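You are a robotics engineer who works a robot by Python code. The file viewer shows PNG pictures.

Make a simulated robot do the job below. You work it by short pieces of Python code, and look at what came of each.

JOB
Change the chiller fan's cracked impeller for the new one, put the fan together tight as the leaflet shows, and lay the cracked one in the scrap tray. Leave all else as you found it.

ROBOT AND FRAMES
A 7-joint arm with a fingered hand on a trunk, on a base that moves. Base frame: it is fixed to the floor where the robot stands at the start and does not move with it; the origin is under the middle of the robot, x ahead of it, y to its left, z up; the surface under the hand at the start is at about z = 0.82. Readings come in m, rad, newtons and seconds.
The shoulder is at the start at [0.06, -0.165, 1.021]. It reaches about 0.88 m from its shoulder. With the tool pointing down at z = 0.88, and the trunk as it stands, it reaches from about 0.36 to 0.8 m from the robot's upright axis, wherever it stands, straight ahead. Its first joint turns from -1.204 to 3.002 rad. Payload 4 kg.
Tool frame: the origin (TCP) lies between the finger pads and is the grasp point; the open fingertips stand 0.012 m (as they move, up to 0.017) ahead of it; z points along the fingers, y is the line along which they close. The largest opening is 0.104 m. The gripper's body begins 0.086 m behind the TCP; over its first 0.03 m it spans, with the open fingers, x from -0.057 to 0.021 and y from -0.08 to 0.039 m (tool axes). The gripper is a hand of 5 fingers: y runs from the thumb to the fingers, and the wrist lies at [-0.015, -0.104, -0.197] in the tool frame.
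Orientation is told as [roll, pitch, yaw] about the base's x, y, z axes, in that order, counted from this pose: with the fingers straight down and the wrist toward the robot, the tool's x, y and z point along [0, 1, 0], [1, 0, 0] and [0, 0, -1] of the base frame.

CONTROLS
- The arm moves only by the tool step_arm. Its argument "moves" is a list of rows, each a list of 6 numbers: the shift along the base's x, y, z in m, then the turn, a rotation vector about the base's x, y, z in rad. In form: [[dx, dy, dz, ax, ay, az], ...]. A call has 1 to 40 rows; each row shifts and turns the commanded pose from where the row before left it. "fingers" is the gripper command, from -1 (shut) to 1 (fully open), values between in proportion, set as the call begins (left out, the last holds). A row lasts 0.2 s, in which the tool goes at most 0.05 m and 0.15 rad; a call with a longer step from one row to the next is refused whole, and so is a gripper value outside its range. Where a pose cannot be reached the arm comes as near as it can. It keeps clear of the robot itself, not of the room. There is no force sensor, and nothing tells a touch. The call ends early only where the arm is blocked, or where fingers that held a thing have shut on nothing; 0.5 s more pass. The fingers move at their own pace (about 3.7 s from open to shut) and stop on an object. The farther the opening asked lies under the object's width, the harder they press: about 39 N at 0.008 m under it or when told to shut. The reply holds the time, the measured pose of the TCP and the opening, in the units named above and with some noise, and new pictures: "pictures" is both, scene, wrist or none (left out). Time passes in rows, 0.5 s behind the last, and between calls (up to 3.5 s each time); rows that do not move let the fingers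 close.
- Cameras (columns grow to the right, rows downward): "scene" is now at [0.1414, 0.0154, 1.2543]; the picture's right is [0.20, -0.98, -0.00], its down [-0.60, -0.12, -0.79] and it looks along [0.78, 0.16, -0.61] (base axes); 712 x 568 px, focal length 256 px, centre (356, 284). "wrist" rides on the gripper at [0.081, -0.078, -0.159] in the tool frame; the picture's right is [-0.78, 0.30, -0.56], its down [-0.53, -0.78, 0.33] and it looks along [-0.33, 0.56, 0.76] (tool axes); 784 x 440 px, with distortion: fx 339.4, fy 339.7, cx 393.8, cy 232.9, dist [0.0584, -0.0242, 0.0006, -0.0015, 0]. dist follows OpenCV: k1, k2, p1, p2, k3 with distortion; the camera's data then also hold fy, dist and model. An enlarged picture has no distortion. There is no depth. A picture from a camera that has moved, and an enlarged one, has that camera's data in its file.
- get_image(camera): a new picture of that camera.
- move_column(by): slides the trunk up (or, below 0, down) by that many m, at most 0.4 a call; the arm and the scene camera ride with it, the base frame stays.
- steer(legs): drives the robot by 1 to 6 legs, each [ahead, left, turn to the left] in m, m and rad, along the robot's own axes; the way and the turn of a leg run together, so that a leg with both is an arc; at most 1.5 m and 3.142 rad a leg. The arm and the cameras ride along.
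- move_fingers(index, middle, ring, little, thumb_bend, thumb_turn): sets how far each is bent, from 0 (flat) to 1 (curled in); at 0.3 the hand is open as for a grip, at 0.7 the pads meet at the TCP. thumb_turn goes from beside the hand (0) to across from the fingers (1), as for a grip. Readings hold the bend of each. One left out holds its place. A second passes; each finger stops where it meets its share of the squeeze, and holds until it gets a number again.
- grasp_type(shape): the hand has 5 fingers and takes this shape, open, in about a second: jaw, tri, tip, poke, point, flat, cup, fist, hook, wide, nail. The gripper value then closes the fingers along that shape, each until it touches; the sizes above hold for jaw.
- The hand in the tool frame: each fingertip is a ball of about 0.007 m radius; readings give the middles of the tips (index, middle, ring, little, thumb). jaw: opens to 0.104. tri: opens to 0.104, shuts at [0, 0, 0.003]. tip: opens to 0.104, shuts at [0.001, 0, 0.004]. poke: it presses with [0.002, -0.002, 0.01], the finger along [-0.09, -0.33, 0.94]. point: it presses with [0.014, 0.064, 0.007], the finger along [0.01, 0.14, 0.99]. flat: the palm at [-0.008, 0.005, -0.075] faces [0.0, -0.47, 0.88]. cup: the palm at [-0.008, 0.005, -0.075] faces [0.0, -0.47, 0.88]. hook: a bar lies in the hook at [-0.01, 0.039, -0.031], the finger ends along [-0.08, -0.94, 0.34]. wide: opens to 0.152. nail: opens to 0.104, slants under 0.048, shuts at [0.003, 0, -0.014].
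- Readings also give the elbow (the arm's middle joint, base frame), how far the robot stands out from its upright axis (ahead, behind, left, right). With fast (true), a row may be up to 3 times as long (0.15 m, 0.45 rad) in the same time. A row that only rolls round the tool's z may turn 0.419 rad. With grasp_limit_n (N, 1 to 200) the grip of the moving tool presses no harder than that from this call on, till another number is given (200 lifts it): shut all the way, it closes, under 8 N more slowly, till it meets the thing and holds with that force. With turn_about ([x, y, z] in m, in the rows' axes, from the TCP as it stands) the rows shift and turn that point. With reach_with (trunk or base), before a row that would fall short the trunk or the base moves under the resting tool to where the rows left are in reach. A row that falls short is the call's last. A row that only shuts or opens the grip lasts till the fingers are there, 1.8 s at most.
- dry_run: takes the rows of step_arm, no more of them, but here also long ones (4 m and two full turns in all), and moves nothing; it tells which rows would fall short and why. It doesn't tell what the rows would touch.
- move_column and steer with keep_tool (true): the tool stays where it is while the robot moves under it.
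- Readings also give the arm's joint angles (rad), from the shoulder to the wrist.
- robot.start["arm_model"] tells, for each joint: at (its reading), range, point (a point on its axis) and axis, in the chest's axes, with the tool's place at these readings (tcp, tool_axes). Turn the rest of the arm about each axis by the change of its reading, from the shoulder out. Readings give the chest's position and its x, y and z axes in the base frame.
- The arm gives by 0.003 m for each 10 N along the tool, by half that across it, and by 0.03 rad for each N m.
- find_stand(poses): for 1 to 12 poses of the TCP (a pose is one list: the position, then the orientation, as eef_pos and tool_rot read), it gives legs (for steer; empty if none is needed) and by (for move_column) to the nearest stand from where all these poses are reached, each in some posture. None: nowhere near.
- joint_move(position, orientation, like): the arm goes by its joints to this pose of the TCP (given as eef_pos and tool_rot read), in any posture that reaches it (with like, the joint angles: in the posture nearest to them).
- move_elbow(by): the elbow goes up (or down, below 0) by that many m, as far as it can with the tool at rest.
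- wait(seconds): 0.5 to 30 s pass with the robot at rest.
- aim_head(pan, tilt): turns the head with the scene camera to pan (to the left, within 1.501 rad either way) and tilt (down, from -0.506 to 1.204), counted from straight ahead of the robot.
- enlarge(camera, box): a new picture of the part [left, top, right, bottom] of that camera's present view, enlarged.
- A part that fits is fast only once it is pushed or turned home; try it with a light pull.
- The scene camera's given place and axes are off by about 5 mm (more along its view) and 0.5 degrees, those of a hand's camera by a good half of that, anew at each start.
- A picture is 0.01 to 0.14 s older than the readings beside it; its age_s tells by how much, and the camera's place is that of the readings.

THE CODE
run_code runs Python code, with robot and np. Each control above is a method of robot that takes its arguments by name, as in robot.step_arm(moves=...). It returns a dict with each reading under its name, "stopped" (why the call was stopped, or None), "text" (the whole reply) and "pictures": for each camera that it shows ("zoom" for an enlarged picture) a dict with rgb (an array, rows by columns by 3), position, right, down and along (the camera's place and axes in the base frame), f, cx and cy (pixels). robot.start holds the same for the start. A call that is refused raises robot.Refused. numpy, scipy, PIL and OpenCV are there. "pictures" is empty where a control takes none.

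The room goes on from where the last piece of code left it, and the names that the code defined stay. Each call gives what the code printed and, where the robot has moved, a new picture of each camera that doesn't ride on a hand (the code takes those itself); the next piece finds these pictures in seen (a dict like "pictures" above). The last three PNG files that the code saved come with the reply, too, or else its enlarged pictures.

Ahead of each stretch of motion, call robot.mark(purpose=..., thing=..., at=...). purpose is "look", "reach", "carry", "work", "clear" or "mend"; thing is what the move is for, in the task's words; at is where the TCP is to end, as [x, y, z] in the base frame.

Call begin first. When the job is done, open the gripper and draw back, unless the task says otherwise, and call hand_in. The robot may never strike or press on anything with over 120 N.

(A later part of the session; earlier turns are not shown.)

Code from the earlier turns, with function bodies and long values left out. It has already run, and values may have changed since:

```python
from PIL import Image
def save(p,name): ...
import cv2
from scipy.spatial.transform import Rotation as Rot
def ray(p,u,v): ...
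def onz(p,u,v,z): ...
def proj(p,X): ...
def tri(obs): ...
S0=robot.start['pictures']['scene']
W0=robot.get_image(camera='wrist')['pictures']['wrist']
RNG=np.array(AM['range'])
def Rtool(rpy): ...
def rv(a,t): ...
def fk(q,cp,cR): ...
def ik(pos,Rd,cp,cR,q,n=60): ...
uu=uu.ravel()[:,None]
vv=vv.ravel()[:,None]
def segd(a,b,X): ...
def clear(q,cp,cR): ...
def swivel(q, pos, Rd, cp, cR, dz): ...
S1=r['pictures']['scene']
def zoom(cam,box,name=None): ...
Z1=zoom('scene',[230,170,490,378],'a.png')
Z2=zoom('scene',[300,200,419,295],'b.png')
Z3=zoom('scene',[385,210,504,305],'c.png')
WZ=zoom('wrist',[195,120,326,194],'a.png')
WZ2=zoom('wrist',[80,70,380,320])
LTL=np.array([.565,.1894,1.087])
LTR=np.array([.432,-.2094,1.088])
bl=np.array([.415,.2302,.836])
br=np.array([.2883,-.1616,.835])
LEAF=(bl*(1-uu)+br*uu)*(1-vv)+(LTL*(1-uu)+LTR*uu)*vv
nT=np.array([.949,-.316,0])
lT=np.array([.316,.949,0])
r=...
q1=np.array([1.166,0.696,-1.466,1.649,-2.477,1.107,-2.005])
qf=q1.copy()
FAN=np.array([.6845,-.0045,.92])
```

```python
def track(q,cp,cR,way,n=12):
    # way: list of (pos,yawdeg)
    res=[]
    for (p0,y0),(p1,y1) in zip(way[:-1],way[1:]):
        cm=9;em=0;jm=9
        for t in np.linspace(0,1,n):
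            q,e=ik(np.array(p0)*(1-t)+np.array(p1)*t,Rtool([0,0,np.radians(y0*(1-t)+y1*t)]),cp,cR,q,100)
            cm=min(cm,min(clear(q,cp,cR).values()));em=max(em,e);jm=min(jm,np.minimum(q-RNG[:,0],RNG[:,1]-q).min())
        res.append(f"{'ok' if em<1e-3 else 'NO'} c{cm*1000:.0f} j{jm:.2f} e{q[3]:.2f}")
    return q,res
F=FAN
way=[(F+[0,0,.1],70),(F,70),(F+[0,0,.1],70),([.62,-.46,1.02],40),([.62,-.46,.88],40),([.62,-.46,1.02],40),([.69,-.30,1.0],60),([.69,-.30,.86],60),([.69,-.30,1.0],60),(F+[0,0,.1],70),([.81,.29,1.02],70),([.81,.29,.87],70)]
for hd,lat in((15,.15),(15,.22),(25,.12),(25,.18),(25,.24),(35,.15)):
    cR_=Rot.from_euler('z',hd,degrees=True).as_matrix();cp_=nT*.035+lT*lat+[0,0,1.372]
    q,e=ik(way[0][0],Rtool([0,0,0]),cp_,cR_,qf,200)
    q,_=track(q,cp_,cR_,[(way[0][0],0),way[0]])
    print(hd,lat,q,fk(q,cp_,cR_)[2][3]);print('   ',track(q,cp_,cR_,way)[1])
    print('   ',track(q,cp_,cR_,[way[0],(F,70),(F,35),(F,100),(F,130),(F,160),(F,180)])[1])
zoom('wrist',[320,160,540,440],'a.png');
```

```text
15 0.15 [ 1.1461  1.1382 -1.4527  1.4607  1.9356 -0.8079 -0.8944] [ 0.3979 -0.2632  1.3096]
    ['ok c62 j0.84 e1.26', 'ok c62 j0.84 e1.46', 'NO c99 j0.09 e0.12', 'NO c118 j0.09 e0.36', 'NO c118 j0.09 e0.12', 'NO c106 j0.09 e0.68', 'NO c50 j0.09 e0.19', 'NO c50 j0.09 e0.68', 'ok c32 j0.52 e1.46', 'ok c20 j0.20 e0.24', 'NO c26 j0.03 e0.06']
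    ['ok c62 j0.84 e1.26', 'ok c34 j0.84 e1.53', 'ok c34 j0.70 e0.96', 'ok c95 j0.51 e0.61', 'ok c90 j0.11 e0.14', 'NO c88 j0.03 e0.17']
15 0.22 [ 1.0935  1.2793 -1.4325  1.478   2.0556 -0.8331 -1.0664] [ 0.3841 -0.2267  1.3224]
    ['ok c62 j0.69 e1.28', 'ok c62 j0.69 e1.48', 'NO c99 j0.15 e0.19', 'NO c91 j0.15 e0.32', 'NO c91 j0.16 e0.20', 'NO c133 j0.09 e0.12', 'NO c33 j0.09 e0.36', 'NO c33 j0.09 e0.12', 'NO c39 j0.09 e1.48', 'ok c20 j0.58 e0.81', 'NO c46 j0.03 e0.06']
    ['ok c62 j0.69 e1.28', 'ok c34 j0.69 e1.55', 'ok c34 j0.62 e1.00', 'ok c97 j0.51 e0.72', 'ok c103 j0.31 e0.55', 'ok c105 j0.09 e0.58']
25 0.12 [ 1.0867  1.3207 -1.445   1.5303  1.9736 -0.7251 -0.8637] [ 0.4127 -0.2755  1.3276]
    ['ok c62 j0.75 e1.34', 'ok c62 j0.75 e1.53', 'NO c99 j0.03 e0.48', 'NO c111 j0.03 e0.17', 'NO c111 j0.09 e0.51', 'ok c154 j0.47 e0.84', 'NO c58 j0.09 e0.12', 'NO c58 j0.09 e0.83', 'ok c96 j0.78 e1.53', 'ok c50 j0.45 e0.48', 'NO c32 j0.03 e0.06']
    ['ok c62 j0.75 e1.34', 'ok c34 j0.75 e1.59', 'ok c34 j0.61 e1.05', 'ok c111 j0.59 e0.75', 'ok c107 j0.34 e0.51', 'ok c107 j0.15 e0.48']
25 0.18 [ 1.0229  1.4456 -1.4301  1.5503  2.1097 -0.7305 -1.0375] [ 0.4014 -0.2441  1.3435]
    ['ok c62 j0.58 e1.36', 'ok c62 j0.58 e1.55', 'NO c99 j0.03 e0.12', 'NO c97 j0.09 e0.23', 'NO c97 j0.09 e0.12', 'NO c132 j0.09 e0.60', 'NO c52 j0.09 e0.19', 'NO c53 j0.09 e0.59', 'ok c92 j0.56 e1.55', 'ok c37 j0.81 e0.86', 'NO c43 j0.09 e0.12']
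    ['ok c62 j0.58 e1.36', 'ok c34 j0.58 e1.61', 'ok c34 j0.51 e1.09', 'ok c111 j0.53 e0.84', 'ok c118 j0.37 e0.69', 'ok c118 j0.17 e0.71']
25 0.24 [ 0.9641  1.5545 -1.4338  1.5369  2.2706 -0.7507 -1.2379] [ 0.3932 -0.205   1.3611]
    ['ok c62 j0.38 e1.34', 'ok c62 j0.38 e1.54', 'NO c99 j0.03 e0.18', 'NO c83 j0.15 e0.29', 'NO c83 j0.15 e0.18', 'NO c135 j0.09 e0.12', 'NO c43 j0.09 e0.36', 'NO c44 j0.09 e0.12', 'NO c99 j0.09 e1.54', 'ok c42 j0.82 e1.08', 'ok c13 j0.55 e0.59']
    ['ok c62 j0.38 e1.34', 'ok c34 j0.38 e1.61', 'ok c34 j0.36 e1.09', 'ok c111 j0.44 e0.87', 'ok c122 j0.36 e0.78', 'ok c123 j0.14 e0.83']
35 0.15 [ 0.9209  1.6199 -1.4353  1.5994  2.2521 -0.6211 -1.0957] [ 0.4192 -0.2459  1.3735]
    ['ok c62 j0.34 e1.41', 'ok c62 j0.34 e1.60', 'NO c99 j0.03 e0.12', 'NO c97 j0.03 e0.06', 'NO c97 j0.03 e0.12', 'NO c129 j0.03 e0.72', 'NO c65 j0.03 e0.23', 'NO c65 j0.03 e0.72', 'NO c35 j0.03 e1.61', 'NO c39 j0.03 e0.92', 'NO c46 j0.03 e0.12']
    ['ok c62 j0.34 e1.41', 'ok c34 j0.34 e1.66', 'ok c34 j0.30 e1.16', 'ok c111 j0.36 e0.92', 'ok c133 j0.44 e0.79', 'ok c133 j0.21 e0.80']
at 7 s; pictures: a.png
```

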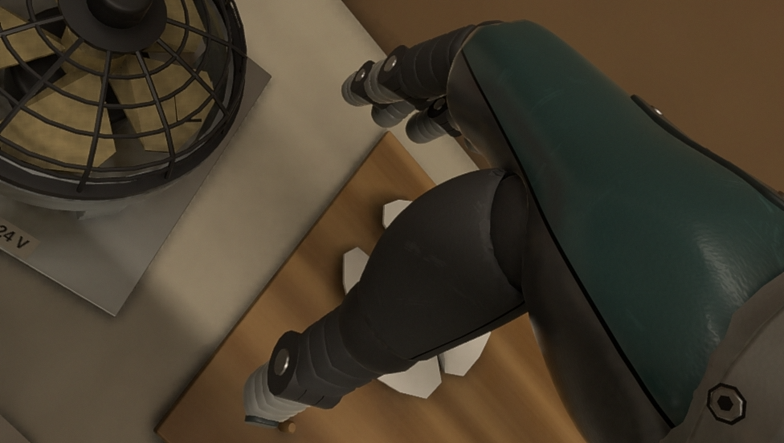

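```python
p=zoom('wrist',[300,366,431,440],'a.png');print(onz(W0,366,430,.83))
p=zoom('scene',[400,230,600,440],'b.png')
for hd,lat in((20,.12),(25,.10),(25,.15),(30,.12),(30,.16)):
    cR_=Rot.from_euler('z',hd,degrees=True).as_matrix();cp_=nT*.04+lT*lat+[0,0,1.372]
    H=(F+[0,0,.1],70)
    q,e=ik(H[0],Rtool([0,0,0]),cp_,cR_,qf,200)
    q,_=track(q,cp_,cR_,[(H[0],0),H])
    print(hd,lat)
    print('  guard',track(q,cp_,cR_,[H,([.55,-.40,1.02],40),([.30,-.45,1.0],20),([.30,-.45,.88],20)])[1])
    print('  guard2',track(q,cp_,cR_,[H,([.58,-.36,1.02],30),([.55,-.46,1.0],10),([.55,-.46,.88],10)])[1])
    for y in(0,20,35):print('  imp',y,track(q,cp_,cR_,[H,([.69,-.30,1.0],y),([.69,-.30,.86],y)])[1])
    for y in(20,40):print('  tray',y,track(q,cp_,cR_,[H,([.81,.275,1.02],y),([.81,.275,.865],y)])[1])
    for y in(40,70):print('  park',y,track(q,cp_,cR_,[H,([.72,-.16,1.0],y),([.72,-.16,.83],y)])[1])
```

```text
[ 0.5686 -0.2259  0.83  ]
20 0.12
  guard ['ok c86 j0.03 e1.26', 'ok c171 j0.03 e1.55', 'ok c249 j0.03 e1.28']
  guard2 ['ok c88 j0.22 e1.43', 'ok c125 j0.03 e1.25', 'NO c157 j0.03 e1.04']
  imp 0 ['ok c99 j0.94 e1.45', 'ok c89 j0.80 e1.11']
  imp 20 ['ok c99 j0.70 e1.30', 'ok c99 j0.11 e0.93']
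  imp 35 ['ok c99 j0.42 e1.16', 'ok c99 j0.03 e0.73']
  tray 20 ['ok c94 j0.74 e0.91', 'NO c8 j0.09 e0.12']
  tray 40 ['ok c99 j0.77 e0.84', 'NO c20 j0.09 e0.12']
  park 40 ['ok c99 j0.89 e1.36', 'ok c46 j0.49 e0.88']
  park 70 ['ok c99 j0.61 e1.06', 'ok c42 j0.20 e0.23']
25 0.1
  guard ['ok c86 j0.03 e1.31', 'ok c171 j0.03 e1.59', 'ok c249 j0.03 e1.32']
  guard2 ['ok c88 j0.20 e1.47', 'ok c125 j0.03 e1.30', 'NO c156 j0.03 e1.00']
  imp 0 ['ok c99 j0.90 e1.49', 'ok c94 j0.86 e1.15']
  imp 20 ['ok c99 j0.63 e1.35', 'ok c106 j0.03 e0.99']
  imp 35 ['ok c99 j0.30 e1.21', 'ok c108 j0.03 e0.81']
  tray 20 ['ok c94 j0.81 e0.91', 'NO c9 j0.09 e0.12']
  tray 40 ['ok c99 j0.81 e0.85', 'NO c21 j0.09 e0.12']
  park 40 ['ok c99 j0.86 e1.40', 'ok c58 j0.39 e0.93']
  park 70 ['ok c99 j0.54 e1.11', 'ok c53 j0.32 e0.43']
25 0.15
  guard ['ok c86 j0.03 e1.13', 'ok c171 j0.03 e1.37', 'ok c249 j0.03 e1.08']
  guard2 ['ok c88 j0.03 e1.33', 'ok c125 j0.03 e1.11', 'NO c156 j0.03 e0.75']
  imp 0 ['ok c99 j0.83 e1.42', 'ok c81 j0.40 e1.07']
  imp 20 ['ok c99 j0.30 e1.26', 'NO c85 j0.03 e0.87']
  imp 35 ['ok c99 j0.11 e1.10', 'NO c81 j0.03 e0.64']
  tray 20 ['ok c94 j0.83 e1.14', 'ok c30 j0.63 e0.67']
  tray 40 ['ok c99 j0.83 e1.08', 'ok c38 j0.52 e0.55']
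  park 40 ['ok c99 j0.65 e1.37', 'ok c58 j0.12 e0.89']
  park 70 ['ok c99 j0.44 e1.07', 'ok c49 j0.20 e0.28']
30 0.12
  guard ['ok c86 j0.03 e1.22', 'NO c171 j0.03 e1.46', 'NO c249 j0.03 e1.18']
  guard2 ['ok c88 j0.07 e1.41', 'ok c125 j0.03 e1.20', 'ok c156 j0.03 e0.87']
  imp 0 ['ok c99 j0.79 e1.47', 'NO c92 j0.79 e1.13']
  imp 20 ['ok c99 j0.24 e1.32', 'NO c93 j0.03 e0.95']
  imp 35 ['ok c99 j0.03 e1.18', 'NO c90 j0.03 e0.76']
  tray 20 ['ok c94 j0.83 e1.10', 'ok c28 j0.57 e0.60']
  tray 40 ['ok c99 j0.83 e1.04', 'ok c36 j0.45 e0.48']
  park 40 ['ok c99 j0.62 e1.41', 'ok c67 j0.03 e0.94']
  park 70 ['ok c99 j0.37 e1.12', 'ok c64 j0.07 e0.46']
30 0.16
  guard ['ok c86 j0.03 e1.06', 'NO c171 j0.03 e1.27', 'NO c249 j0.03 e0.96']
  guard2 ['ok c88 j0.03 e1.28', 'ok c125 j0.03 e1.02', 'ok c146 j0.03 e0.62']
  imp 0 ['ok c99 j0.51 e1.40', 'NO c117 j0.03 e1.24']
  imp 20 ['ok c99 j0.03 e1.23', 'NO c134 j0.03 e1.07']
  imp 35 ['ok c99 j0.03 e1.08', 'NO c67 j0.03 e0.59']
  tray 20 ['ok c94 j0.72 e1.26', 'ok c36 j0.80 e0.84']
  tray 40 ['ok c99 j0.72 e1.19', 'ok c49 j0.71 e0.75']
  park 40 ['ok c99 j0.40 e1.38', 'ok c60 j0.03 e0.90']
  park 70 ['ok c99 j0.27 e1.08', 'ok c55 j0.03 e0.32']
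at 7 s; pictures: a.png, b.png
```

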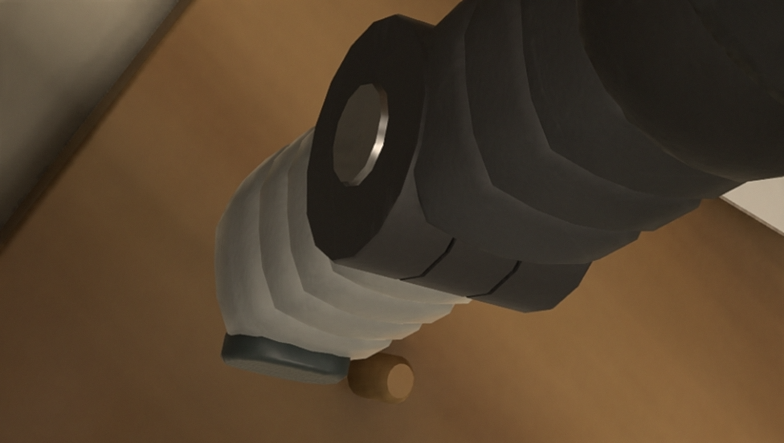

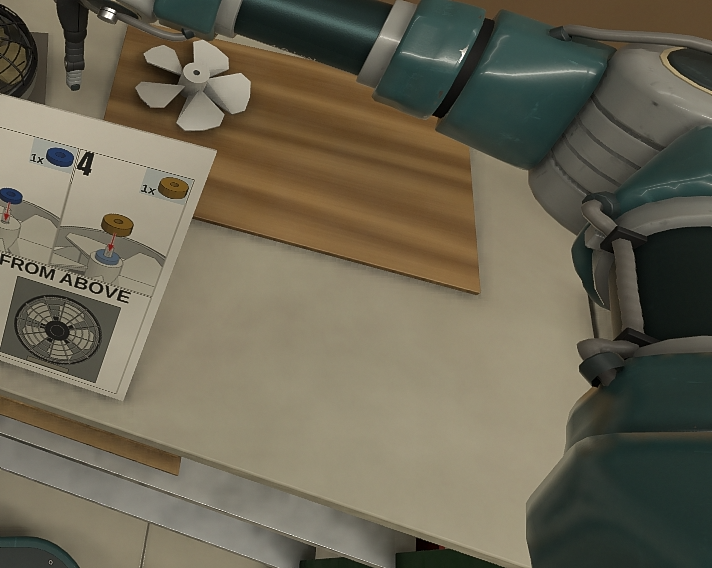

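```python
ST={}
def upd(r,show=True):
    ST.update({k:v for k,v in r.items() if k not in('pictures','text')})
    q=np.array(ST['joint angles']);cp=np.array(ST['chest position']);cR=np.array(ST['chest axes']).T
    if show: print('t',ST['t'],'stop',r['stopped'],'pos',ST['eef_pos'],'rot',ST['tool_rot'],'w',ST['gripper_width'],'q',ST['joint angles'],'clr %.3f'%min(clear(q,cp,cR).values()))
    return r
def cur(): return np.array(ST['joint angles']),np.array(ST['chest position']),np.array(ST['chest axes']).T
robot.mark(purpose='reach',thing='fan guard',at=[0.617,-0.106,1.019])
r=upd(robot.steer(legs=[[0.112,0.122,0.384]],keep_tool=True));print(r['text'])
r=upd(robot.aim_head(pan=-0.66,tilt=0.9))
S2=r['pictures']['scene'];print({k:v for k,v in S2.items() if k!='rgb'})
```

```text
t 11.1 stop None pos [0.6132, -0.1092, 1.0182] rot [0.006, -0.001, 0.001] w 0.1039 q [0.899, 1.693, -1.487, 2.091, -2.574, 0.717, -1.784] clr 0.055
t: 11.1
eef_pos: [0.6132, -0.1092, 1.0182]
tool_rot: [0.006, -0.001, 0.001]
gripper_width: 0.1039
shape: jaw
bend: [0.3, 0.3, 0.3, 0.3, 0.3, 0.97]
fingertips: [[0.0057, 0.0578, 0.0028], [-0.0105, 0.0593, 0.0045], [-0.0275, 0.0593, 0.0006], [-0.0423, 0.0569, -0.0192], [0.0003, -0.0586, 0.0015]]
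joint angles: [0.899, 1.693, -1.487, 2.091, -2.574, 0.717, -1.784]
elbow: [0.3135, -0.3114, 1.3866]
trunk travel left (down, up): [-0.866, 0.044]
robot x, y, heading: [0.0902, 0.1429, 0.386]
stands out: [0.469, 0.24, 0.24, 0.574]
chest position: [0.0864, 0.1356, 1.371]
chest axes: [[0.9279, 0.3729, -0.0006], [-0.3729, 0.9279, 0.0042], [0.0021, -0.0037, 1.0]]
head pan, tilt: [0.0, 1.0]
t 12.5 stop None pos [0.6138, -0.1077, 1.0187] rot [0.004, -0.003, 0.001] w 0.1039 q [0.899, 1.693, -1.485, 2.091, -2.574, 0.719, -1.784] clr 0.055
{'position': array([0.209 , 0.132 , 1.5829]), 'right': array([-0.2727, -0.9621, -0.0026]), 'down': array([-0.7552,  0.2158, -0.6189]), 'along': array([ 0.596 , -0.1668, -0.7855]), 'f': 256.2, 'cx': 356.0, 'cy': 284.0, 'age_s': 0.037}
at 13 s; pictures: scene
```

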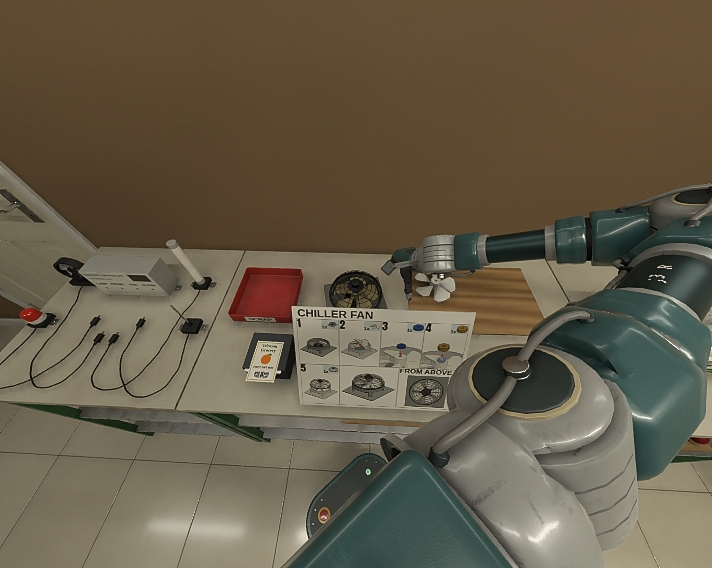

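```python
Z4=zoom('scene',[297,245,416,340],'a.png')
W1=robot.get_image(camera='wrist')['pictures']['wrist'];save(W1,'b.png')
Z5=zoom('scene',[395,250,550,374],'c.png')
q,cp,cR=cur()
print(fk(q,cp,cR)[0],ST['eef_pos'])
qf=q.copy();qf[4]+=np.pi;qf[5]*=-1;qf[6]+=np.pi
for yaw in (20,50):
    qt,res=track(qf,cp,cR,[(ST['eef_pos'],0),([.6845,-.0045,1.03],yaw)])
    print(qt,res,fk(qt,cp,cR)[2][3])
    for t in np.linspace(0,1,11):
        qq=q*(1-t)+qt*t;p,R,P,A=fk(qq,cp,cR)
        tips=p+np.array(ST['fingertips'])@R.T
        print(round(t,1),p,'%.3f'%min(clear(qq,cp,cR).values()),'%.3f'%min(segd(x,P[6],LEAF) for x in tips),tips[:,2].min().round(3))
```

```text
[ 0.6119 -0.1066  1.0205] [0.6138, -0.1077, 1.0187]
[ 1.0022  1.4024 -1.3823  1.8832  0.881  -0.7347  0.8141] ['ok c54 j0.43 e1.88'] [ 0.3857 -0.2768  1.3323]
0.0 [ 0.6119 -0.1066  1.0205] 0.055 0.079 1.016
0.1 [ 0.5991 -0.0379  1.0251] 0.067 0.055 0.999
0.2 [0.6057 0.0198 1.0546] 0.081 0.045 1.004
0.3 [0.6316 0.055  1.0952] 0.094 0.088 1.03
0.4 [0.6698 0.0638 1.1313] 0.098 0.096 1.07
0.5 [0.7099 0.0502 1.1507] 0.090 0.126 1.097
0.6 [0.7411 0.024  1.1479] 0.079 0.156 1.108
0.7 [ 0.7552 -0.0027  1.1253] 0.068 0.164 1.105
0.8 [ 0.7489 -0.0195  1.0909] 0.043 0.168 1.087
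0.9 [ 0.7237 -0.0204  1.0557] 0.055 0.160 1.046
1.0 [ 0.6845 -0.0045  1.03  ] 0.086 0.128 1.026
[ 0.988   1.3988 -1.3389  1.7123  1.5913 -0.616  -0.2708] ['ok c54 j0.43 e1.71'] [ 0.3863 -0.2763  1.3316]
0.0 [ 0.6119 -0.1066  1.0205] 0.055 0.079 1.016
0.1 [ 0.5956 -0.044   1.021 ] 0.069 0.056 0.995
0.2 [0.6029 0.0121 1.0495] 0.088 0.044 1.0
0.3 [0.6341 0.0462 1.0918] 0.101 0.095 1.028
0.4 [0.681  0.0512 1.1304] 0.102 0.117 1.065
0.5 [0.7298 0.0298 1.1504] 0.091 0.150 1.094
0.6 [ 0.7662 -0.0057  1.1445] 0.085 0.176 1.096
0.7 [ 0.7797 -0.0388  1.1154] 0.085 0.187 1.081
0.8 [ 0.7667 -0.0538  1.075 ] 0.079 0.192 1.056
0.9 [ 0.7314 -0.042   1.0408] 0.066 0.190 1.034
1.0 [ 0.6845 -0.0045  1.03  ] 0.094 0.156 1.026
at 13 s; pictures: a.png, b.png, c.png
```

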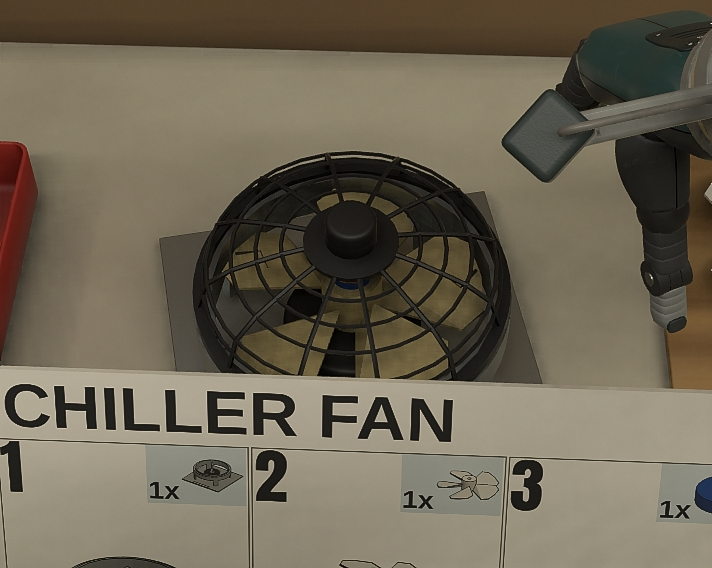

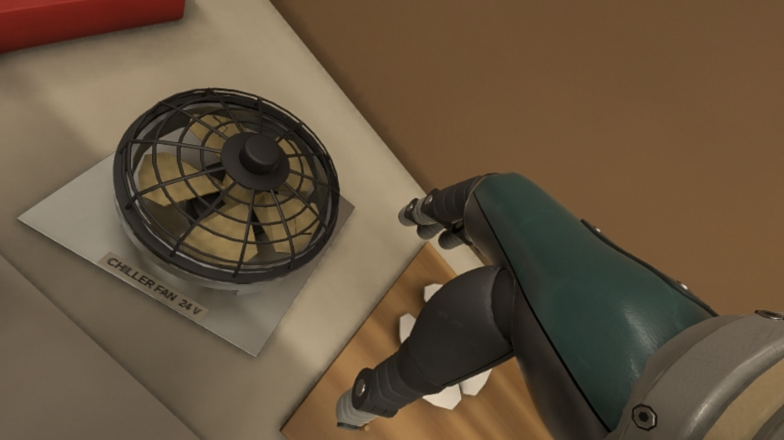

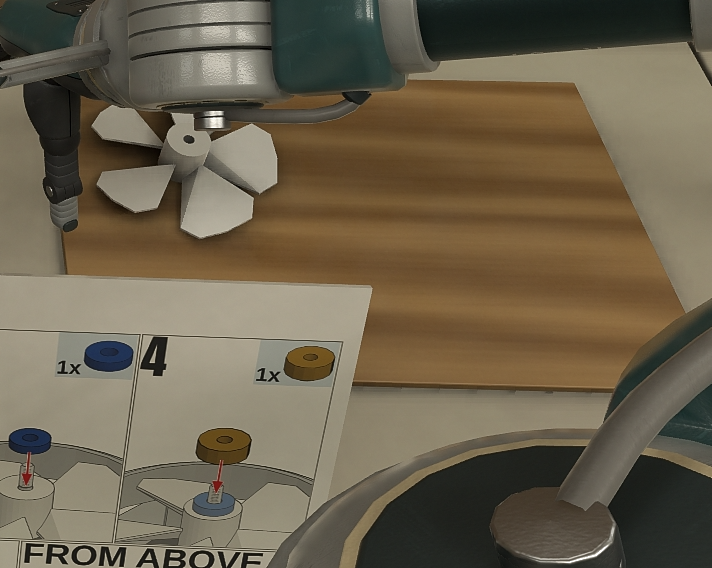

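```python
yaw=45
qt,res=track(qf,cp,cR,[(ST['eef_pos'],0),([.6845,-.0045,1.02],yaw)])
robot.mark(purpose='reach',thing='fan guard',at=[.6845,-.0045,.96])
r=upd(robot.grasp_type(shape='tri'));print(ST['bend'],ST['fingertips'])
r=upd(robot.joint_move(position=[.6845,-.0045,1.02],orientation=[0,0,np.radians(yaw)],like=[float(x) for x in qt]));print(r['text'])
W2=robot.get_image(camera='wrist')['pictures']['wrist'];save(W2,'a.png')
def zat(cam,X,name=None,k=6):
    p=robot.get_image(camera=cam)['pictures'][cam]
    H,W=np.asarray(p['rgb']).shape[:2]
    u,v=proj(p,X)[0];w=W/k/2;h=H/k/2
    u=np.clip(u,w,W-w);v=np.clip(v,h,H-h)
    return zoom(cam,[u-w,v-h,u+w,v+h],name)
WZ3=zat('wrist',[.6845,-.0045,.96],'b.png',5)
Z6=zat('scene',[.6845,-.0045,.98],'c.png',6)
```

```text
t 13.4 stop None pos [0.6138, -0.1077, 1.0188] rot [0.004, -0.003, 0.001] w 0.1018 q [0.899, 1.693, -1.485, 2.093, -2.574, 0.721, -1.784] clr 0.055
[0.31, 0.3, 0.92, 0.93, 0.3, 0.97] [[0.0096, 0.0571, 0.0028], [-0.0092, 0.0597, 0.0038], [-0.0252, -0.0079, -0.0505], [-0.0366, -0.0089, -0.0577], [-0.0009, -0.0599, 0.002]]
t 19.2 stop None pos [0.6859, -0.0054, 1.0192] rot [0.001, 0.005, 0.784] w 0.1018 q [0.887, 1.4, -1.257, 1.745, 1.433, -0.595, -0.068] clr 0.083
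t: 19.2
eef_pos: [0.6859, -0.0054, 1.0192]
tool_rot: [0.001, 0.005, 0.784]
gripper_width: 0.1018
shape: tri
bend: [0.31, 0.3, 0.95, 0.96, 0.3, 0.97]
fingertips: [[0.0096, 0.0571, 0.0028], [-0.0092, 0.0597, 0.0038], [-0.0254, -0.0067, -0.055], [-0.0355, -0.0075, -0.0604], [-0.0009, -0.0599, 0.002]]
joint angles: [0.887, 1.4, -1.257, 1.745, 1.433, -0.595, -0.068]
elbow: [0.3839, -0.277, 1.3248]
trunk travel left (down, up): [-0.866, 0.044]
robot x, y, heading: [0.0903, 0.1429, 0.386]
stands out: [0.581, 0.24, 0.24, 0.566]
chest position: [0.0886, 0.1359, 1.3699]
chest axes: [[0.9278, 0.373, -0.0017], [-0.373, 0.9278, 0.004], [0.003, -0.0031, 1.0]]
head pan, tilt: [-0.658, 0.901]
at 19 s; pictures: scene, a.png, b.png, c.png
```

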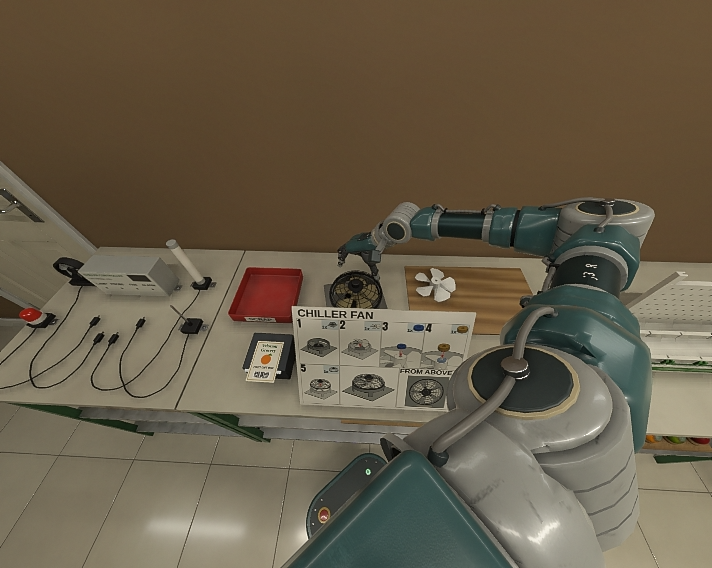

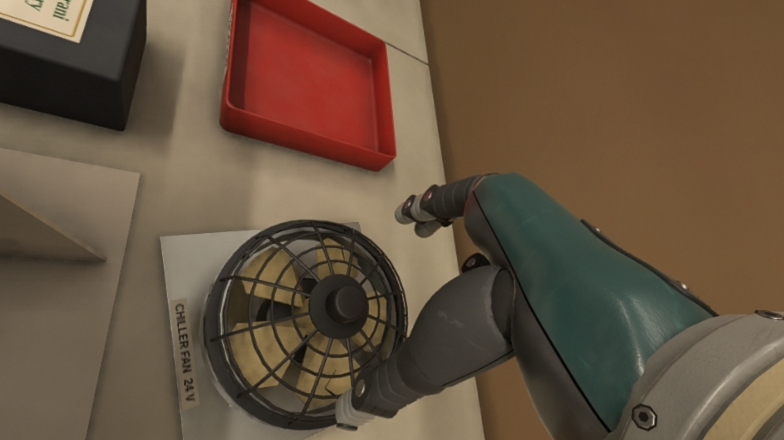

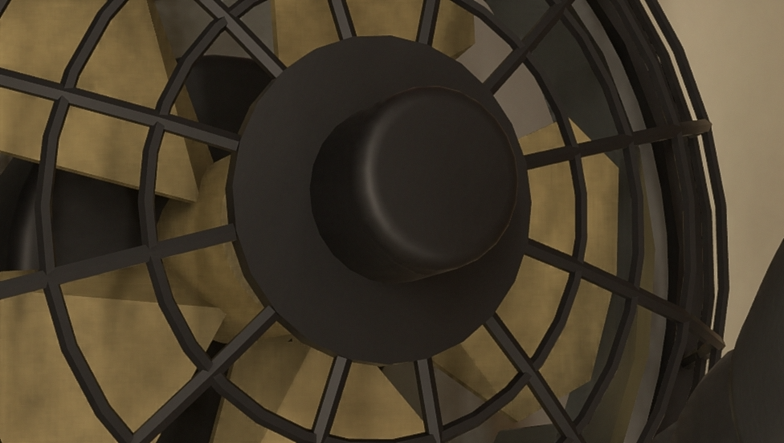

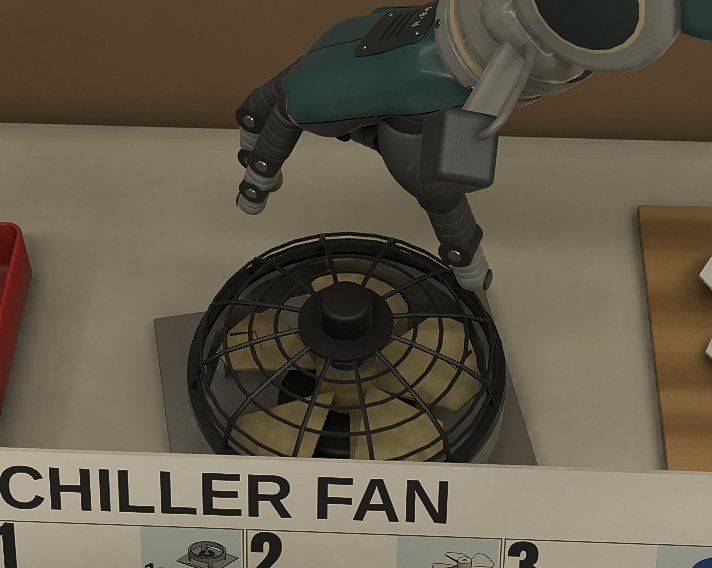

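```python
print('disc',tri([(WZ,350,257),(WZ3,382,198)]),tri([(WZ,350,257),(WZ3,382,198),(Z6,346.5,323),(Z2,337.5,253)]))
print('top',tri([(WZ,394,187),(WZ3,441,178)]))
WA=zoom('wrist',[120,220,316,330],'a.png')
WB=zoom('wrist',[210,105,426,226+5],'b.png')
Z7=zoom('scene',[220,245,339,340],'c.png')
```

```text
disc (array([ 0.7104, -0.0004,  0.9086]), [0.00018930802536058, 0.00018930802536066275]) (array([ 0.6943, -0.0025,  0.9371]), [0.0020517335967553314, 0.0022775944845244596, 0.0007877684571486958, 0.0012238415416453326])
top (array([ 0.7137, -0.0008,  0.9242]), [9.315263780474804e-05, 9.315263780483947e-05])
at 19 s; pictures: a.png, b.png, c.png
```

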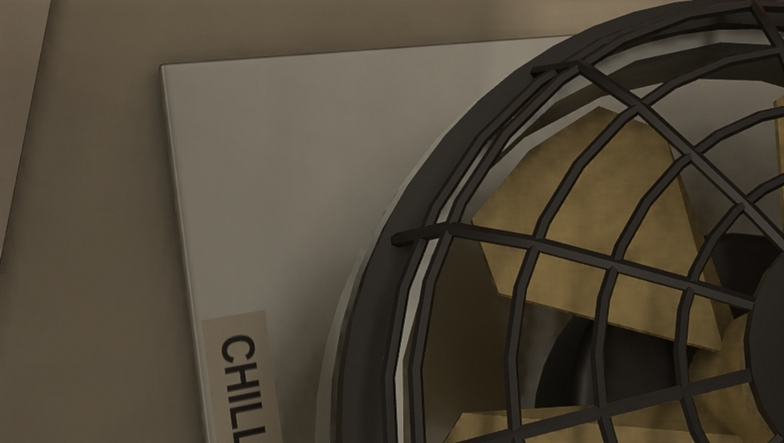

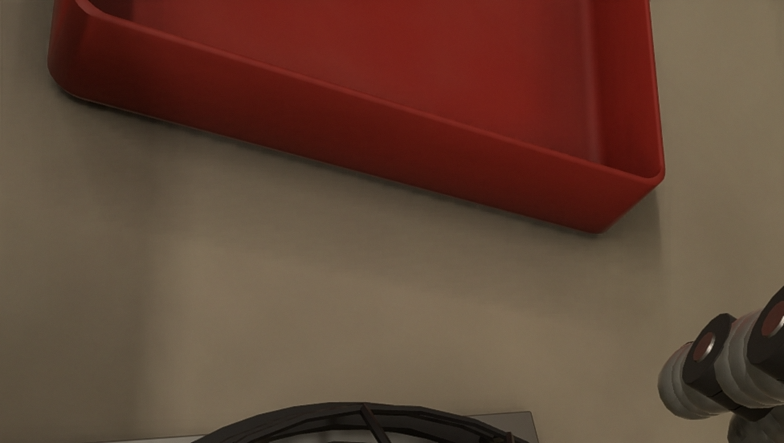

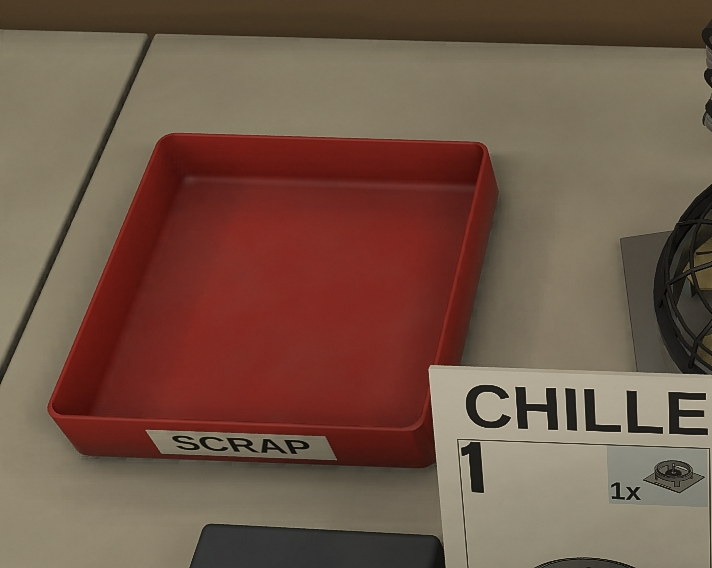

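```python
from scipy.optimize import least_squares
CAL={'w':np.zeros(6),'s':np.zeros(6)}
def kind(p): return 'w' if np.asarray(p['rgb']).shape[1]==784 else 's'
def cal(p,c=None):
    c=CAL[kind(p)] if c is None else c
    R=np.array([p['right'],p['down'],p['along']],float).T
    U,_,Vt=np.linalg.svd(R);R=U@Vt
    R2=R@Rot.from_rotvec(c[3:]).as_matrix()
    d=dict(p);d['position']=np.array(p['position'])+R@c[:3];d['right'],d['down'],d['along']=R2.T
    return d
OBS={
'PNL':[(WZ2,21.5,267),(WA,160.5,65.5),(W1,17.5,218)],
'PFR':[(WZ2,605,243),(Z2,516,253),(Z4,484,191)],
'PFL':[(WB,531,411),(Z2,194,231),(Z4,159.5,238),(Z6,154,319)],
'PNR':[(W0,256,359),(W1,256,356)],
'L1':[(WZ2,177,324),(WA,265,310)],
'DISC':[(WZ,350,257),(WZ3,382,198),(Z6,346.5,323),(Z2,337.5,253),(Z4,351,240)],
'TOP':[(WZ,394,187),(WZ3,441,178)],
'BFL':[(WZ2,737,304),(Z6,639,206)],
'TFR':[(WB,662,181),(Z7,486,144),(Z2,90,114)],
'TFRf':[(WB,600,233),(W0,181,18)],
'LTL':[(S0,309.5,206),(Z1,139,196),(Z7,429,367)],
'LTR':[(S0,603,271),(Z3,379,453),(Z5,371,288)],
'NEW':[(Z3,335.5,280),(Z5,188.5,139)],
'SEAM':[(W2,429,65),(Z7,151,35),(Z1,118,65)],
}
AXIS=['DISC','TOP']
def ba(extra=None,verbose=True):
    names=list(OBS)
    X0=[]
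    for n in names:
        X0.append(onz(OBS[n][0][0],*OBS[n][0][1:],.824) if n=='PNR' else (tri(OBS[n])[0] if len(OBS[n])>1 else onz(OBS[n][0][0],*OBS[n][0][1:],.9)))
    def res(x,det=False):
        C={'w':x[:6],'s':x[6:12]};P=dict(zip(names,x[12:].reshape(-1,3)))
        out=[x[:3]/.003,x[3:6]/.005,x[6:9]/np.array([.005,.005,.008]),x[9:12]/.009];D={}
        for n in names:
            for p,u,v in OBS[n]:
                o,d=ray(cal(p,C[kind(p)]),u,v);dist=np.linalg.norm(P[n]-o)
                sg=np.sqrt(.0005**2+(dist*.001)**2+(dist*1.2/p['f'])**2)
                e=np.cross(P[n]-o,d);out.append(e/sg);D.setdefault(n,[]).append(round(np.linalg.norm(e)*1000,1))
        c=(P['PNL']+P['PFR']+P['PFL']+P['PNR'])/4
        a=P['PNL']-c;a[2]=0
        for n,k in(('PNL',0),('PNR',1),('PFR',2),('PFL',3)):out.append((P[n]-c-rv([0,0,1],k*np.pi/2)@a)/.0003)
        for n in AXIS: out.append((P[n]-c)[:2]/.0003)
        if extra: out+=extra(C,P)
        return (P,D) if det else np.concatenate(out)
    s=least_squares(res,np.r_[CAL['w'],CAL['s'],np.ravel(X0)],x_scale=.003,loss='soft_l1',f_scale=2)
    CAL['w'],CAL['s']=s.x[:6].copy(),s.x[6:12].copy()
    P,D=res(s.x,True);sd=np.sqrt(np.diag(np.linalg.inv(s.jac.T@s.jac)))
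    if verbose:
        print(CAL,sd[:12],s.cost)
        for i,n in enumerate(names):print(n,P[n],sd[12+3*i:15+3*i],D[n])
    return P
PP=ba()
```

```text
{'w': array([-0.0014, -0.002 , -0.0019, -0.0025, -0.0038, -0.0004]), 's': array([-0.0029,  0.0035,  0.0016, -0.0009, -0.0028,  0.0077])} [0.0018 0.0016 0.0024 0.004  0.0032 0.0037 0.0033 0.0038 0.0034 0.0042 0.0037 0.0036] 5.683000954255904
PNL [0.6066 0.1161 0.8191] [0.0012 0.0012 0.0052] [np.float64(0.6), np.float64(0.6), np.float64(0.5)]
PFR [ 0.7945 -0.114   0.819 ] [0.0027 0.0019 0.0052] [np.float64(0.7), np.float64(0.8), np.float64(0.3)]
PFL [0.8156 0.0951 0.8191] [0.0029 0.0015 0.0052] [np.float64(0.4), np.float64(0.9), np.float64(0.2), np.float64(0.2)]
PNR [ 0.5856 -0.0929  0.8191] [0.0011 0.0014 0.0052] [np.float64(0.8), np.float64(0.8)]
L1 [0.6142 0.0559 0.8179] [0.0022 0.0021 0.0128] [np.float64(0.1), np.float64(0.1)]
DISC [0.7005 0.0011 0.9236] [0.0018 0.001  0.0043] [np.float64(0.6), np.float64(0.2), np.float64(0.5), np.float64(0.9), np.float64(0.7)]
TOP [0.7006 0.0009 0.9429] [0.0018 0.001  0.0042] [np.float64(0.4), np.float64(0.4)]
BFL [ 0.8162 -0.2339  0.8208] [0.0182 0.0124 0.0234] [np.float64(0.0), np.float64(0.0)]
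TFR [0.8778 0.1629 0.8633] [0.0042 0.0022 0.0056] [np.float64(0.0), np.float64(0.1), np.float64(0.1)]
TFRf [0.8824 0.1665 0.8129] [0.0252 0.0135 0.0292] [np.float64(0.1), np.float64(0.4)]
LTL [0.5648 0.1932 1.082 ] [0.003  0.002  0.0042] [np.float64(0.3), np.float64(0.4), np.float64(0.1)]
LTR [ 0.4287 -0.2049  1.0825] [0.0024 0.0021 0.0047] [np.float64(0.7), np.float64(0.3), np.float64(0.4)]
NEW [ 0.6918 -0.2986  0.8544] [0.0068 0.0049 0.0101] [np.float64(0.0), np.float64(0.0)]
SEAM [1.0955 0.3785 0.8138] [0.0087 0.0044 0.0082] [np.float64(1.0), np.float64(0.3), np.float64(1.1)]
at 19 s; pictures: none, as the robot has not moved
```

```python
from scipy.interpolate import PchipInterpolator
def G(w): return float(np.clip(w/0.052-1,-1,1))
def plan(way,v=.03,w=.12,start=None,ease=True):
    # way: list of (pos,yawdeg) or (pos,[r,p,y] deg); smooth path from the present pose
    p0=np.array(ST['eef_pos']) if start is None else np.array(start[0]);e0=np.array(ST['tool_rot']) if start is None else np.array(start[1])
    K=[np.r_[p0,e0]]
    for p,y in way:
        e=np.radians([0,0,y]) if np.isscalar(y) else np.radians(y)
        K.append(np.r_[p,e])
    K=np.array(K)
    if K[0,5]<-2.2:K[0,5]+=2*np.pi
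    cost=lambda D:np.maximum(np.linalg.norm(D[:,:3],axis=1)/v,np.linalg.norm(D[:,3:],axis=1)/w)
    s=np.r_[0,np.cumsum(cost(np.diff(K,axis=0))+1e-6)]
    D=PchipInterpolator(s,K)(np.linspace(0,s[-1],400))
    s2=np.r_[0,np.cumsum(cost(np.diff(D,axis=0))+1e-9)];L=s2[-1]
    n=int(np.ceil(L+(1 if ease else 0)-1e-6));n=max(n,1);wt=np.ones(n)
    if ease and n>2:wt[0]=.55;wt[-1]=.45
    t=np.r_[0,np.cumsum(wt)]/wt.sum()*L
    Q=np.stack([np.interp(t,s2,D[:,i]) for i in range(6)],1)
    rows=[[float(x) for x in np.r_[b[:3]-a[:3],(Rot.from_euler('xyz',b[3:])*Rot.from_euler('xyz',a[3:]).inv()).as_rotvec()]] for a,b in zip(Q[:-1],Q[1:])]
    return rows,Q
def check(way,**k):
    rows,Q=plan(way,**k);q,cp,cR=cur();cm=9;em=0
    for x in Q:
        q,e=ik(x[:3],Rtool(x[3:]),cp,cR,q,100);cm=min(cm,min(clear(q,cp,cR).values()));em=max(em,e)
    d=robot.dry_run(moves=rows[:40])
    print('rows',len(rows),'model clr %.3f err %.4f'%(cm,em),q,'| dry:',d['text'].split('\n')[0])
    return rows
def go(way,fingers=None,lim=None,hold=0,**k):
    rows,Q=plan(way,**k);rows+=[[0.]*6]*hold
    a=dict(moves=rows)
    if fingers is not None:a['fingers']=fingers
    if lim is not None:a['grasp_limit_n']=lim
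    return upd(robot.step_arm(**a))
def step(rows,**a): return upd(robot.step_arm(moves=[[float(x) for x in r] for r in rows],**a))
def pose(): return np.array(ST['eef_pos']),Rtool(ST['tool_rot'])
def tips():
    p,R=pose();return p+np.array(ST['fingertips'])@R.T
def circ(c,r,n=60,R=None):
    t=np.linspace(0,2*np.pi,n,endpoint=False);X=np.stack([np.cos(t),np.sin(t),0*t],1)*r
    return np.array(c)+(X if R is None else X@R.T)
def draw(p,sets,name,balls=False):
    im=np.array(p['rgb']).astype(float);im=(255*(im/255)**.7).astype(np.uint8).copy();pc=cal(p)
    cols=[(255,0,0),(0,255,0),(0,200,255),(255,0,255),(255,255,0),(255,255,255)]
    for i,X in enumerate(sets):
        for u,v in proj(pc,np.array(X,float)):
            if abs(u)<3000 and abs(v)<3000:cv2.circle(im,(int(round(u)),int(round(v))),1,cols[i%6],-1)
    if balls:
        for X in tips()[[0,1,4]]:
            u,v=proj(pc,X)[0];cv2.circle(im,(int(round(u)),int(round(v))),int(.007*p['f']/((X-pc['position'])@pc['along'])),(255,255,0),1)
    Image.fromarray(im).save(name)
AXY=np.array([.700,.001])
def A(z): return np.r_[AXY,z]
go([(A(.953),45)],fingers=G(.052),v=.012)
print(ST['bend'],ST['fingertips'])
WZ4=zat('wrist',A(.945),None,3)
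draw(WZ4,[circ(A(.943),.014),circ(A(.9236),.026)],'a.png',True)
Z8=zat('scene',A(.945))
draw(Z8,[circ(A(.943),.014,20),circ(A(.9236),.026,20)],'b.png',True)
```

```text
t 21.5 stop None pos [0.6995, 0.0017, 0.9532] rot [0.004, 0.002, 0.784] w 0.0515 q [0.878, 1.279, -1.37, 1.59, 1.433, -0.469, -0.12] clr 0.052
[0.5, 0.5, 0.95, 0.96, 0.51, 1.0] [[0.009, 0.0328, 0.0038], [-0.0091, 0.0329, 0.0046], [-0.0254, -0.0067, -0.055], [-0.0369, -0.0075, -0.0623], [-0.0002, -0.0343, 0.003]]
at 22 s; pictures: scene, a.png, b.png
```

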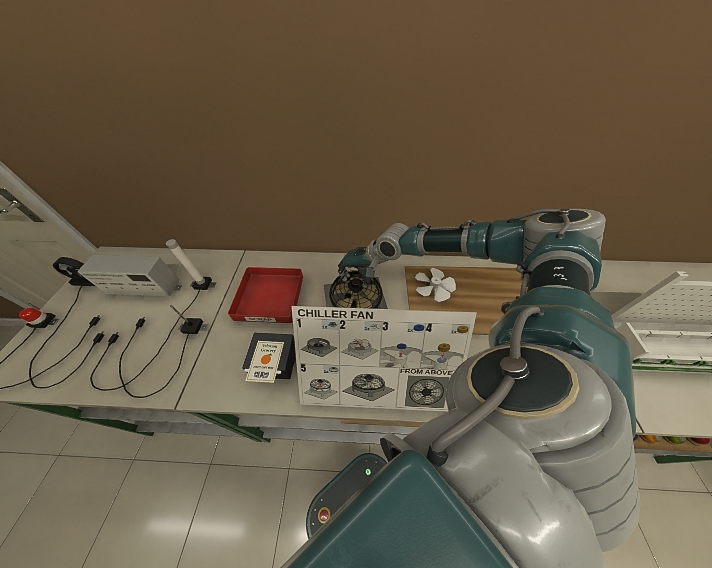

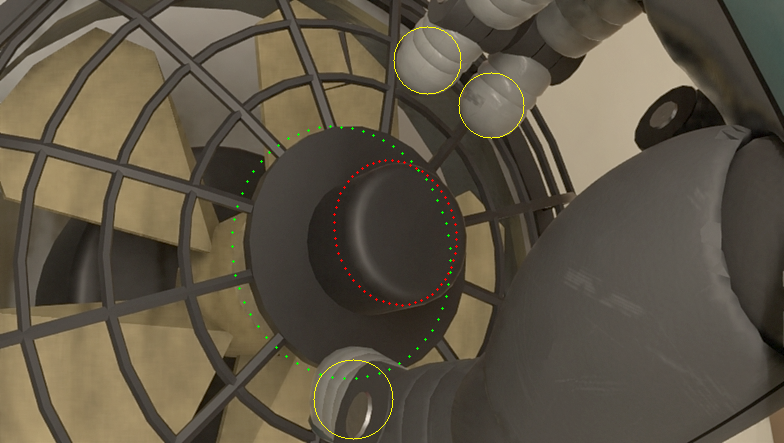

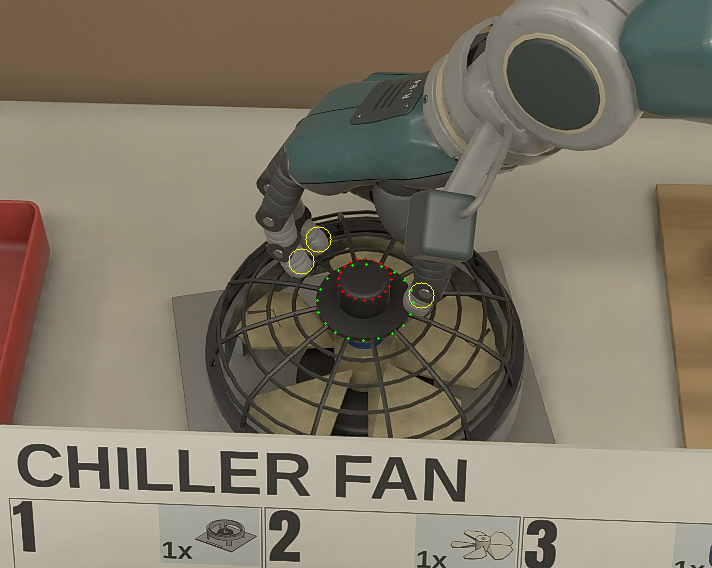

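```python
WC=zat('wrist',PP['PNL'],'a.png',5)
WD=zat('wrist',A(.94),None,4);draw(WD,[],'b.png')
WE=zat('wrist',(tips()[0]+tips()[1])/2,None,6);draw(WE,[[PP['PFL']]],'c.png',True)
TIPOBS=[]
print(proj(cal(WE),tips()[:2]))
TE=tips()
```

```text
[[346.6858 190.7569]
 [475.4731 281.9777]]
at 22 s; pictures: a.png, b.png, c.png
```

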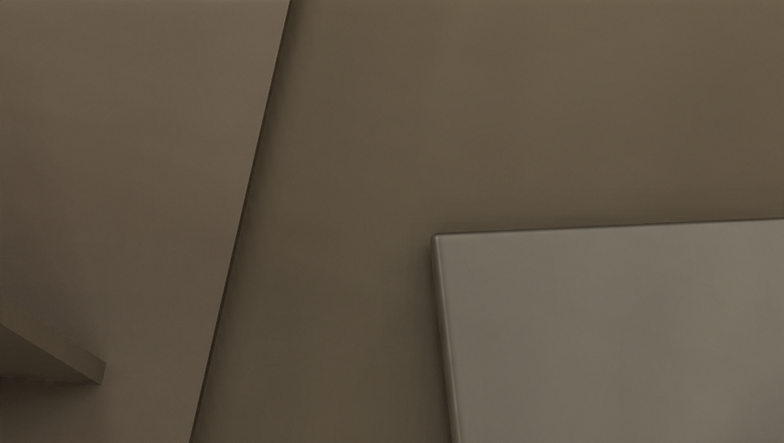

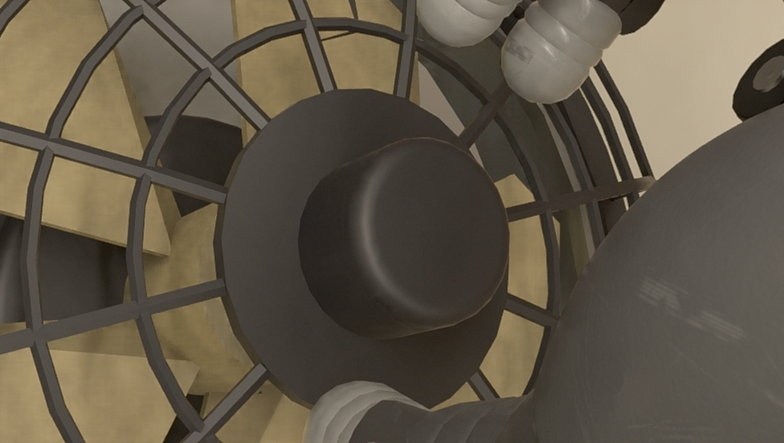

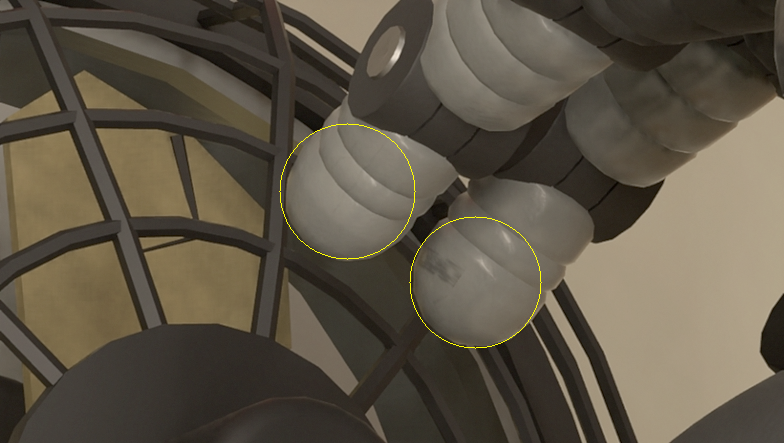

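```python
OBS['DISC']=[(WZ,361,261),(WZ3,385.5,197.3),(WD,369,250),(Z6,346.5,323),(Z2,337.5,253),(Z4,351,240)]
OBS['TOP']=[(WZ,396,185),(WZ3,443,178),(WD,438,228)]
OBS['PNL'].append((WC,434,234.5))
TIPOBS=[(WE,352,194,TE[0]),(WE,477,283,TE[1])]
def extra(C,P):
    out=[]
    for p,u,v,X in TIPOBS:
        o,d=ray(cal(p,C[kind(p)]),u,v);out.append(np.cross(X-o,d)/.0005)
    return out
PP=ba(extra)
```

```text
{'w': array([-0.003 , -0.0029, -0.0033, -0.0046,  0.002 ,  0.001 ]), 's': array([-0.0027,  0.003 ,  0.0023, -0.0003, -0.0026,  0.0089])} [0.0007 0.0009 0.0011 0.0036 0.0029 0.0025 0.0033 0.0036 0.0032 0.004  0.0036 0.0032] 11.267585404652415
PNL [0.6071 0.1155 0.8213] [0.0009 0.0011 0.0037] [np.float64(0.5), np.float64(1.2), np.float64(0.3), np.float64(0.9)]
PFR [ 0.7934 -0.1141  0.8213] [0.0024 0.0012 0.0037] [np.float64(0.7), np.float64(0.9), np.float64(0.1)]
PFL [0.8151 0.094  0.8214] [0.0025 0.0011 0.0037] [np.float64(0.6), np.float64(0.9), np.float64(0.3), np.float64(0.1)]
PNR [ 0.5855 -0.0925  0.8213] [0.001  0.001  0.0037] [np.float64(0.4), np.float64(0.5)]
L1 [0.6137 0.0556 0.8219] [0.0022 0.0022 0.0125] [np.float64(0.1), np.float64(0.1)]
DISC [0.7002 0.0007 0.9256] [0.0016 0.0005 0.0027] [np.float64(0.5), np.float64(0.7), np.float64(0.7), np.float64(0.6), np.float64(0.7), np.float64(0.6)]
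TOP [0.7002 0.0007 0.9451] [0.0016 0.0004 0.0026] [np.float64(0.6), np.float64(0.4), np.float64(1.0)]
BFL [ 0.8118 -0.2316  0.8274] [0.0163 0.0114 0.0206] [np.float64(0.1), np.float64(0.1)]
TFR [0.877  0.1617 0.8656] [0.0041 0.0018 0.0044] [np.float64(0.0), np.float64(0.0), np.float64(0.1)]
TFRf [0.8898 0.1694 0.8063] [0.0272 0.0143 0.0312] [np.float64(0.1), np.float64(0.6)]
LTL [0.5656 0.1924 1.0826] [0.0029 0.0018 0.0037] [np.float64(0.4), np.float64(0.3), np.float64(0.2)]
LTR [ 0.4293 -0.2052  1.0826] [0.0022 0.002  0.0044] [np.float64(0.6), np.float64(0.3), np.float64(0.4)]
NEW [ 0.692  -0.2988  0.8551] [0.0068 0.0047 0.0096] [np.float64(0.1), np.float64(0.1)]
SEAM [1.096  0.3769 0.8154] [0.0086 0.0041 0.0072] [np.float64(1.8), np.float64(0.4), np.float64(1.1)]
at 22 s; pictures: none, as the robot has not moved
```

```python
AXY=np.array([.7002,.0007])
go([(A(.9405),45)],fingers=G(.040),v=.008)
step([[0]*6],fingers=G(.016))
print(ST['fingertips'])
GUARD_POSE=(np.array(ST['eef_pos']),np.array(ST['tool_rot']))
WG0=robot.get_image(camera='wrist')['pictures']['wrist'];WG0z=zat('wrist',A(.89),None,1.6)
robot.mark(purpose='work',thing='fan guard',at=list(A(.953)))
step([[0,0,.003,0,0,0]]*4)
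print(ST['fingertips'])
WG1z=zat('wrist',A(.90),None,1.6)
draw(WG0z,[],'a.png');draw(WG1z,[],'b.png')
Z9=zat('scene',A(.92));draw(Z9,[[PP['PFL'],PP['PFR']]],'c.png')
```

```text
t 22.5 stop None pos [0.7009, 0.0001, 0.942] rot [-0.002, -0.01, 0.784] w 0.0401 q [0.855, 1.265, -1.375, 1.566, 1.442, -0.431, -0.143] clr 0.049
t 23.8 stop None pos [0.6995, -0.001, 0.9414] rot [-0.002, -0.009, 0.784] w 0.0183 q [0.855, 1.267, -1.375, 1.566, 1.44, -0.431, -0.141] clr 0.047
[[0.0089, 0.0171, 0.0039], [-0.0145, 0.013, 0.0016], [-0.0248, -0.0074, -0.0621], [-0.0361, -0.0063, -0.0684], [0.0011, -0.0157, 0.0021]]
t 25.1 stop None pos [0.7005, 0.0006, 0.954] rot [0.0, -0.01, 0.784] w 0.0199 q [0.869, 1.285, -1.363, 1.593, 1.435, -0.456, -0.127] clr 0.050
[[0.0098, 0.0169, 0.0041], [-0.0089, 0.0168, 0.0033], [-0.0255, -0.0042, -0.0666], [-0.0377, -0.0049, -0.0708], [-0.0009, -0.0162, 0.0019]]
at 25 s; pictures: scene, a.png, b.png, c.png
```

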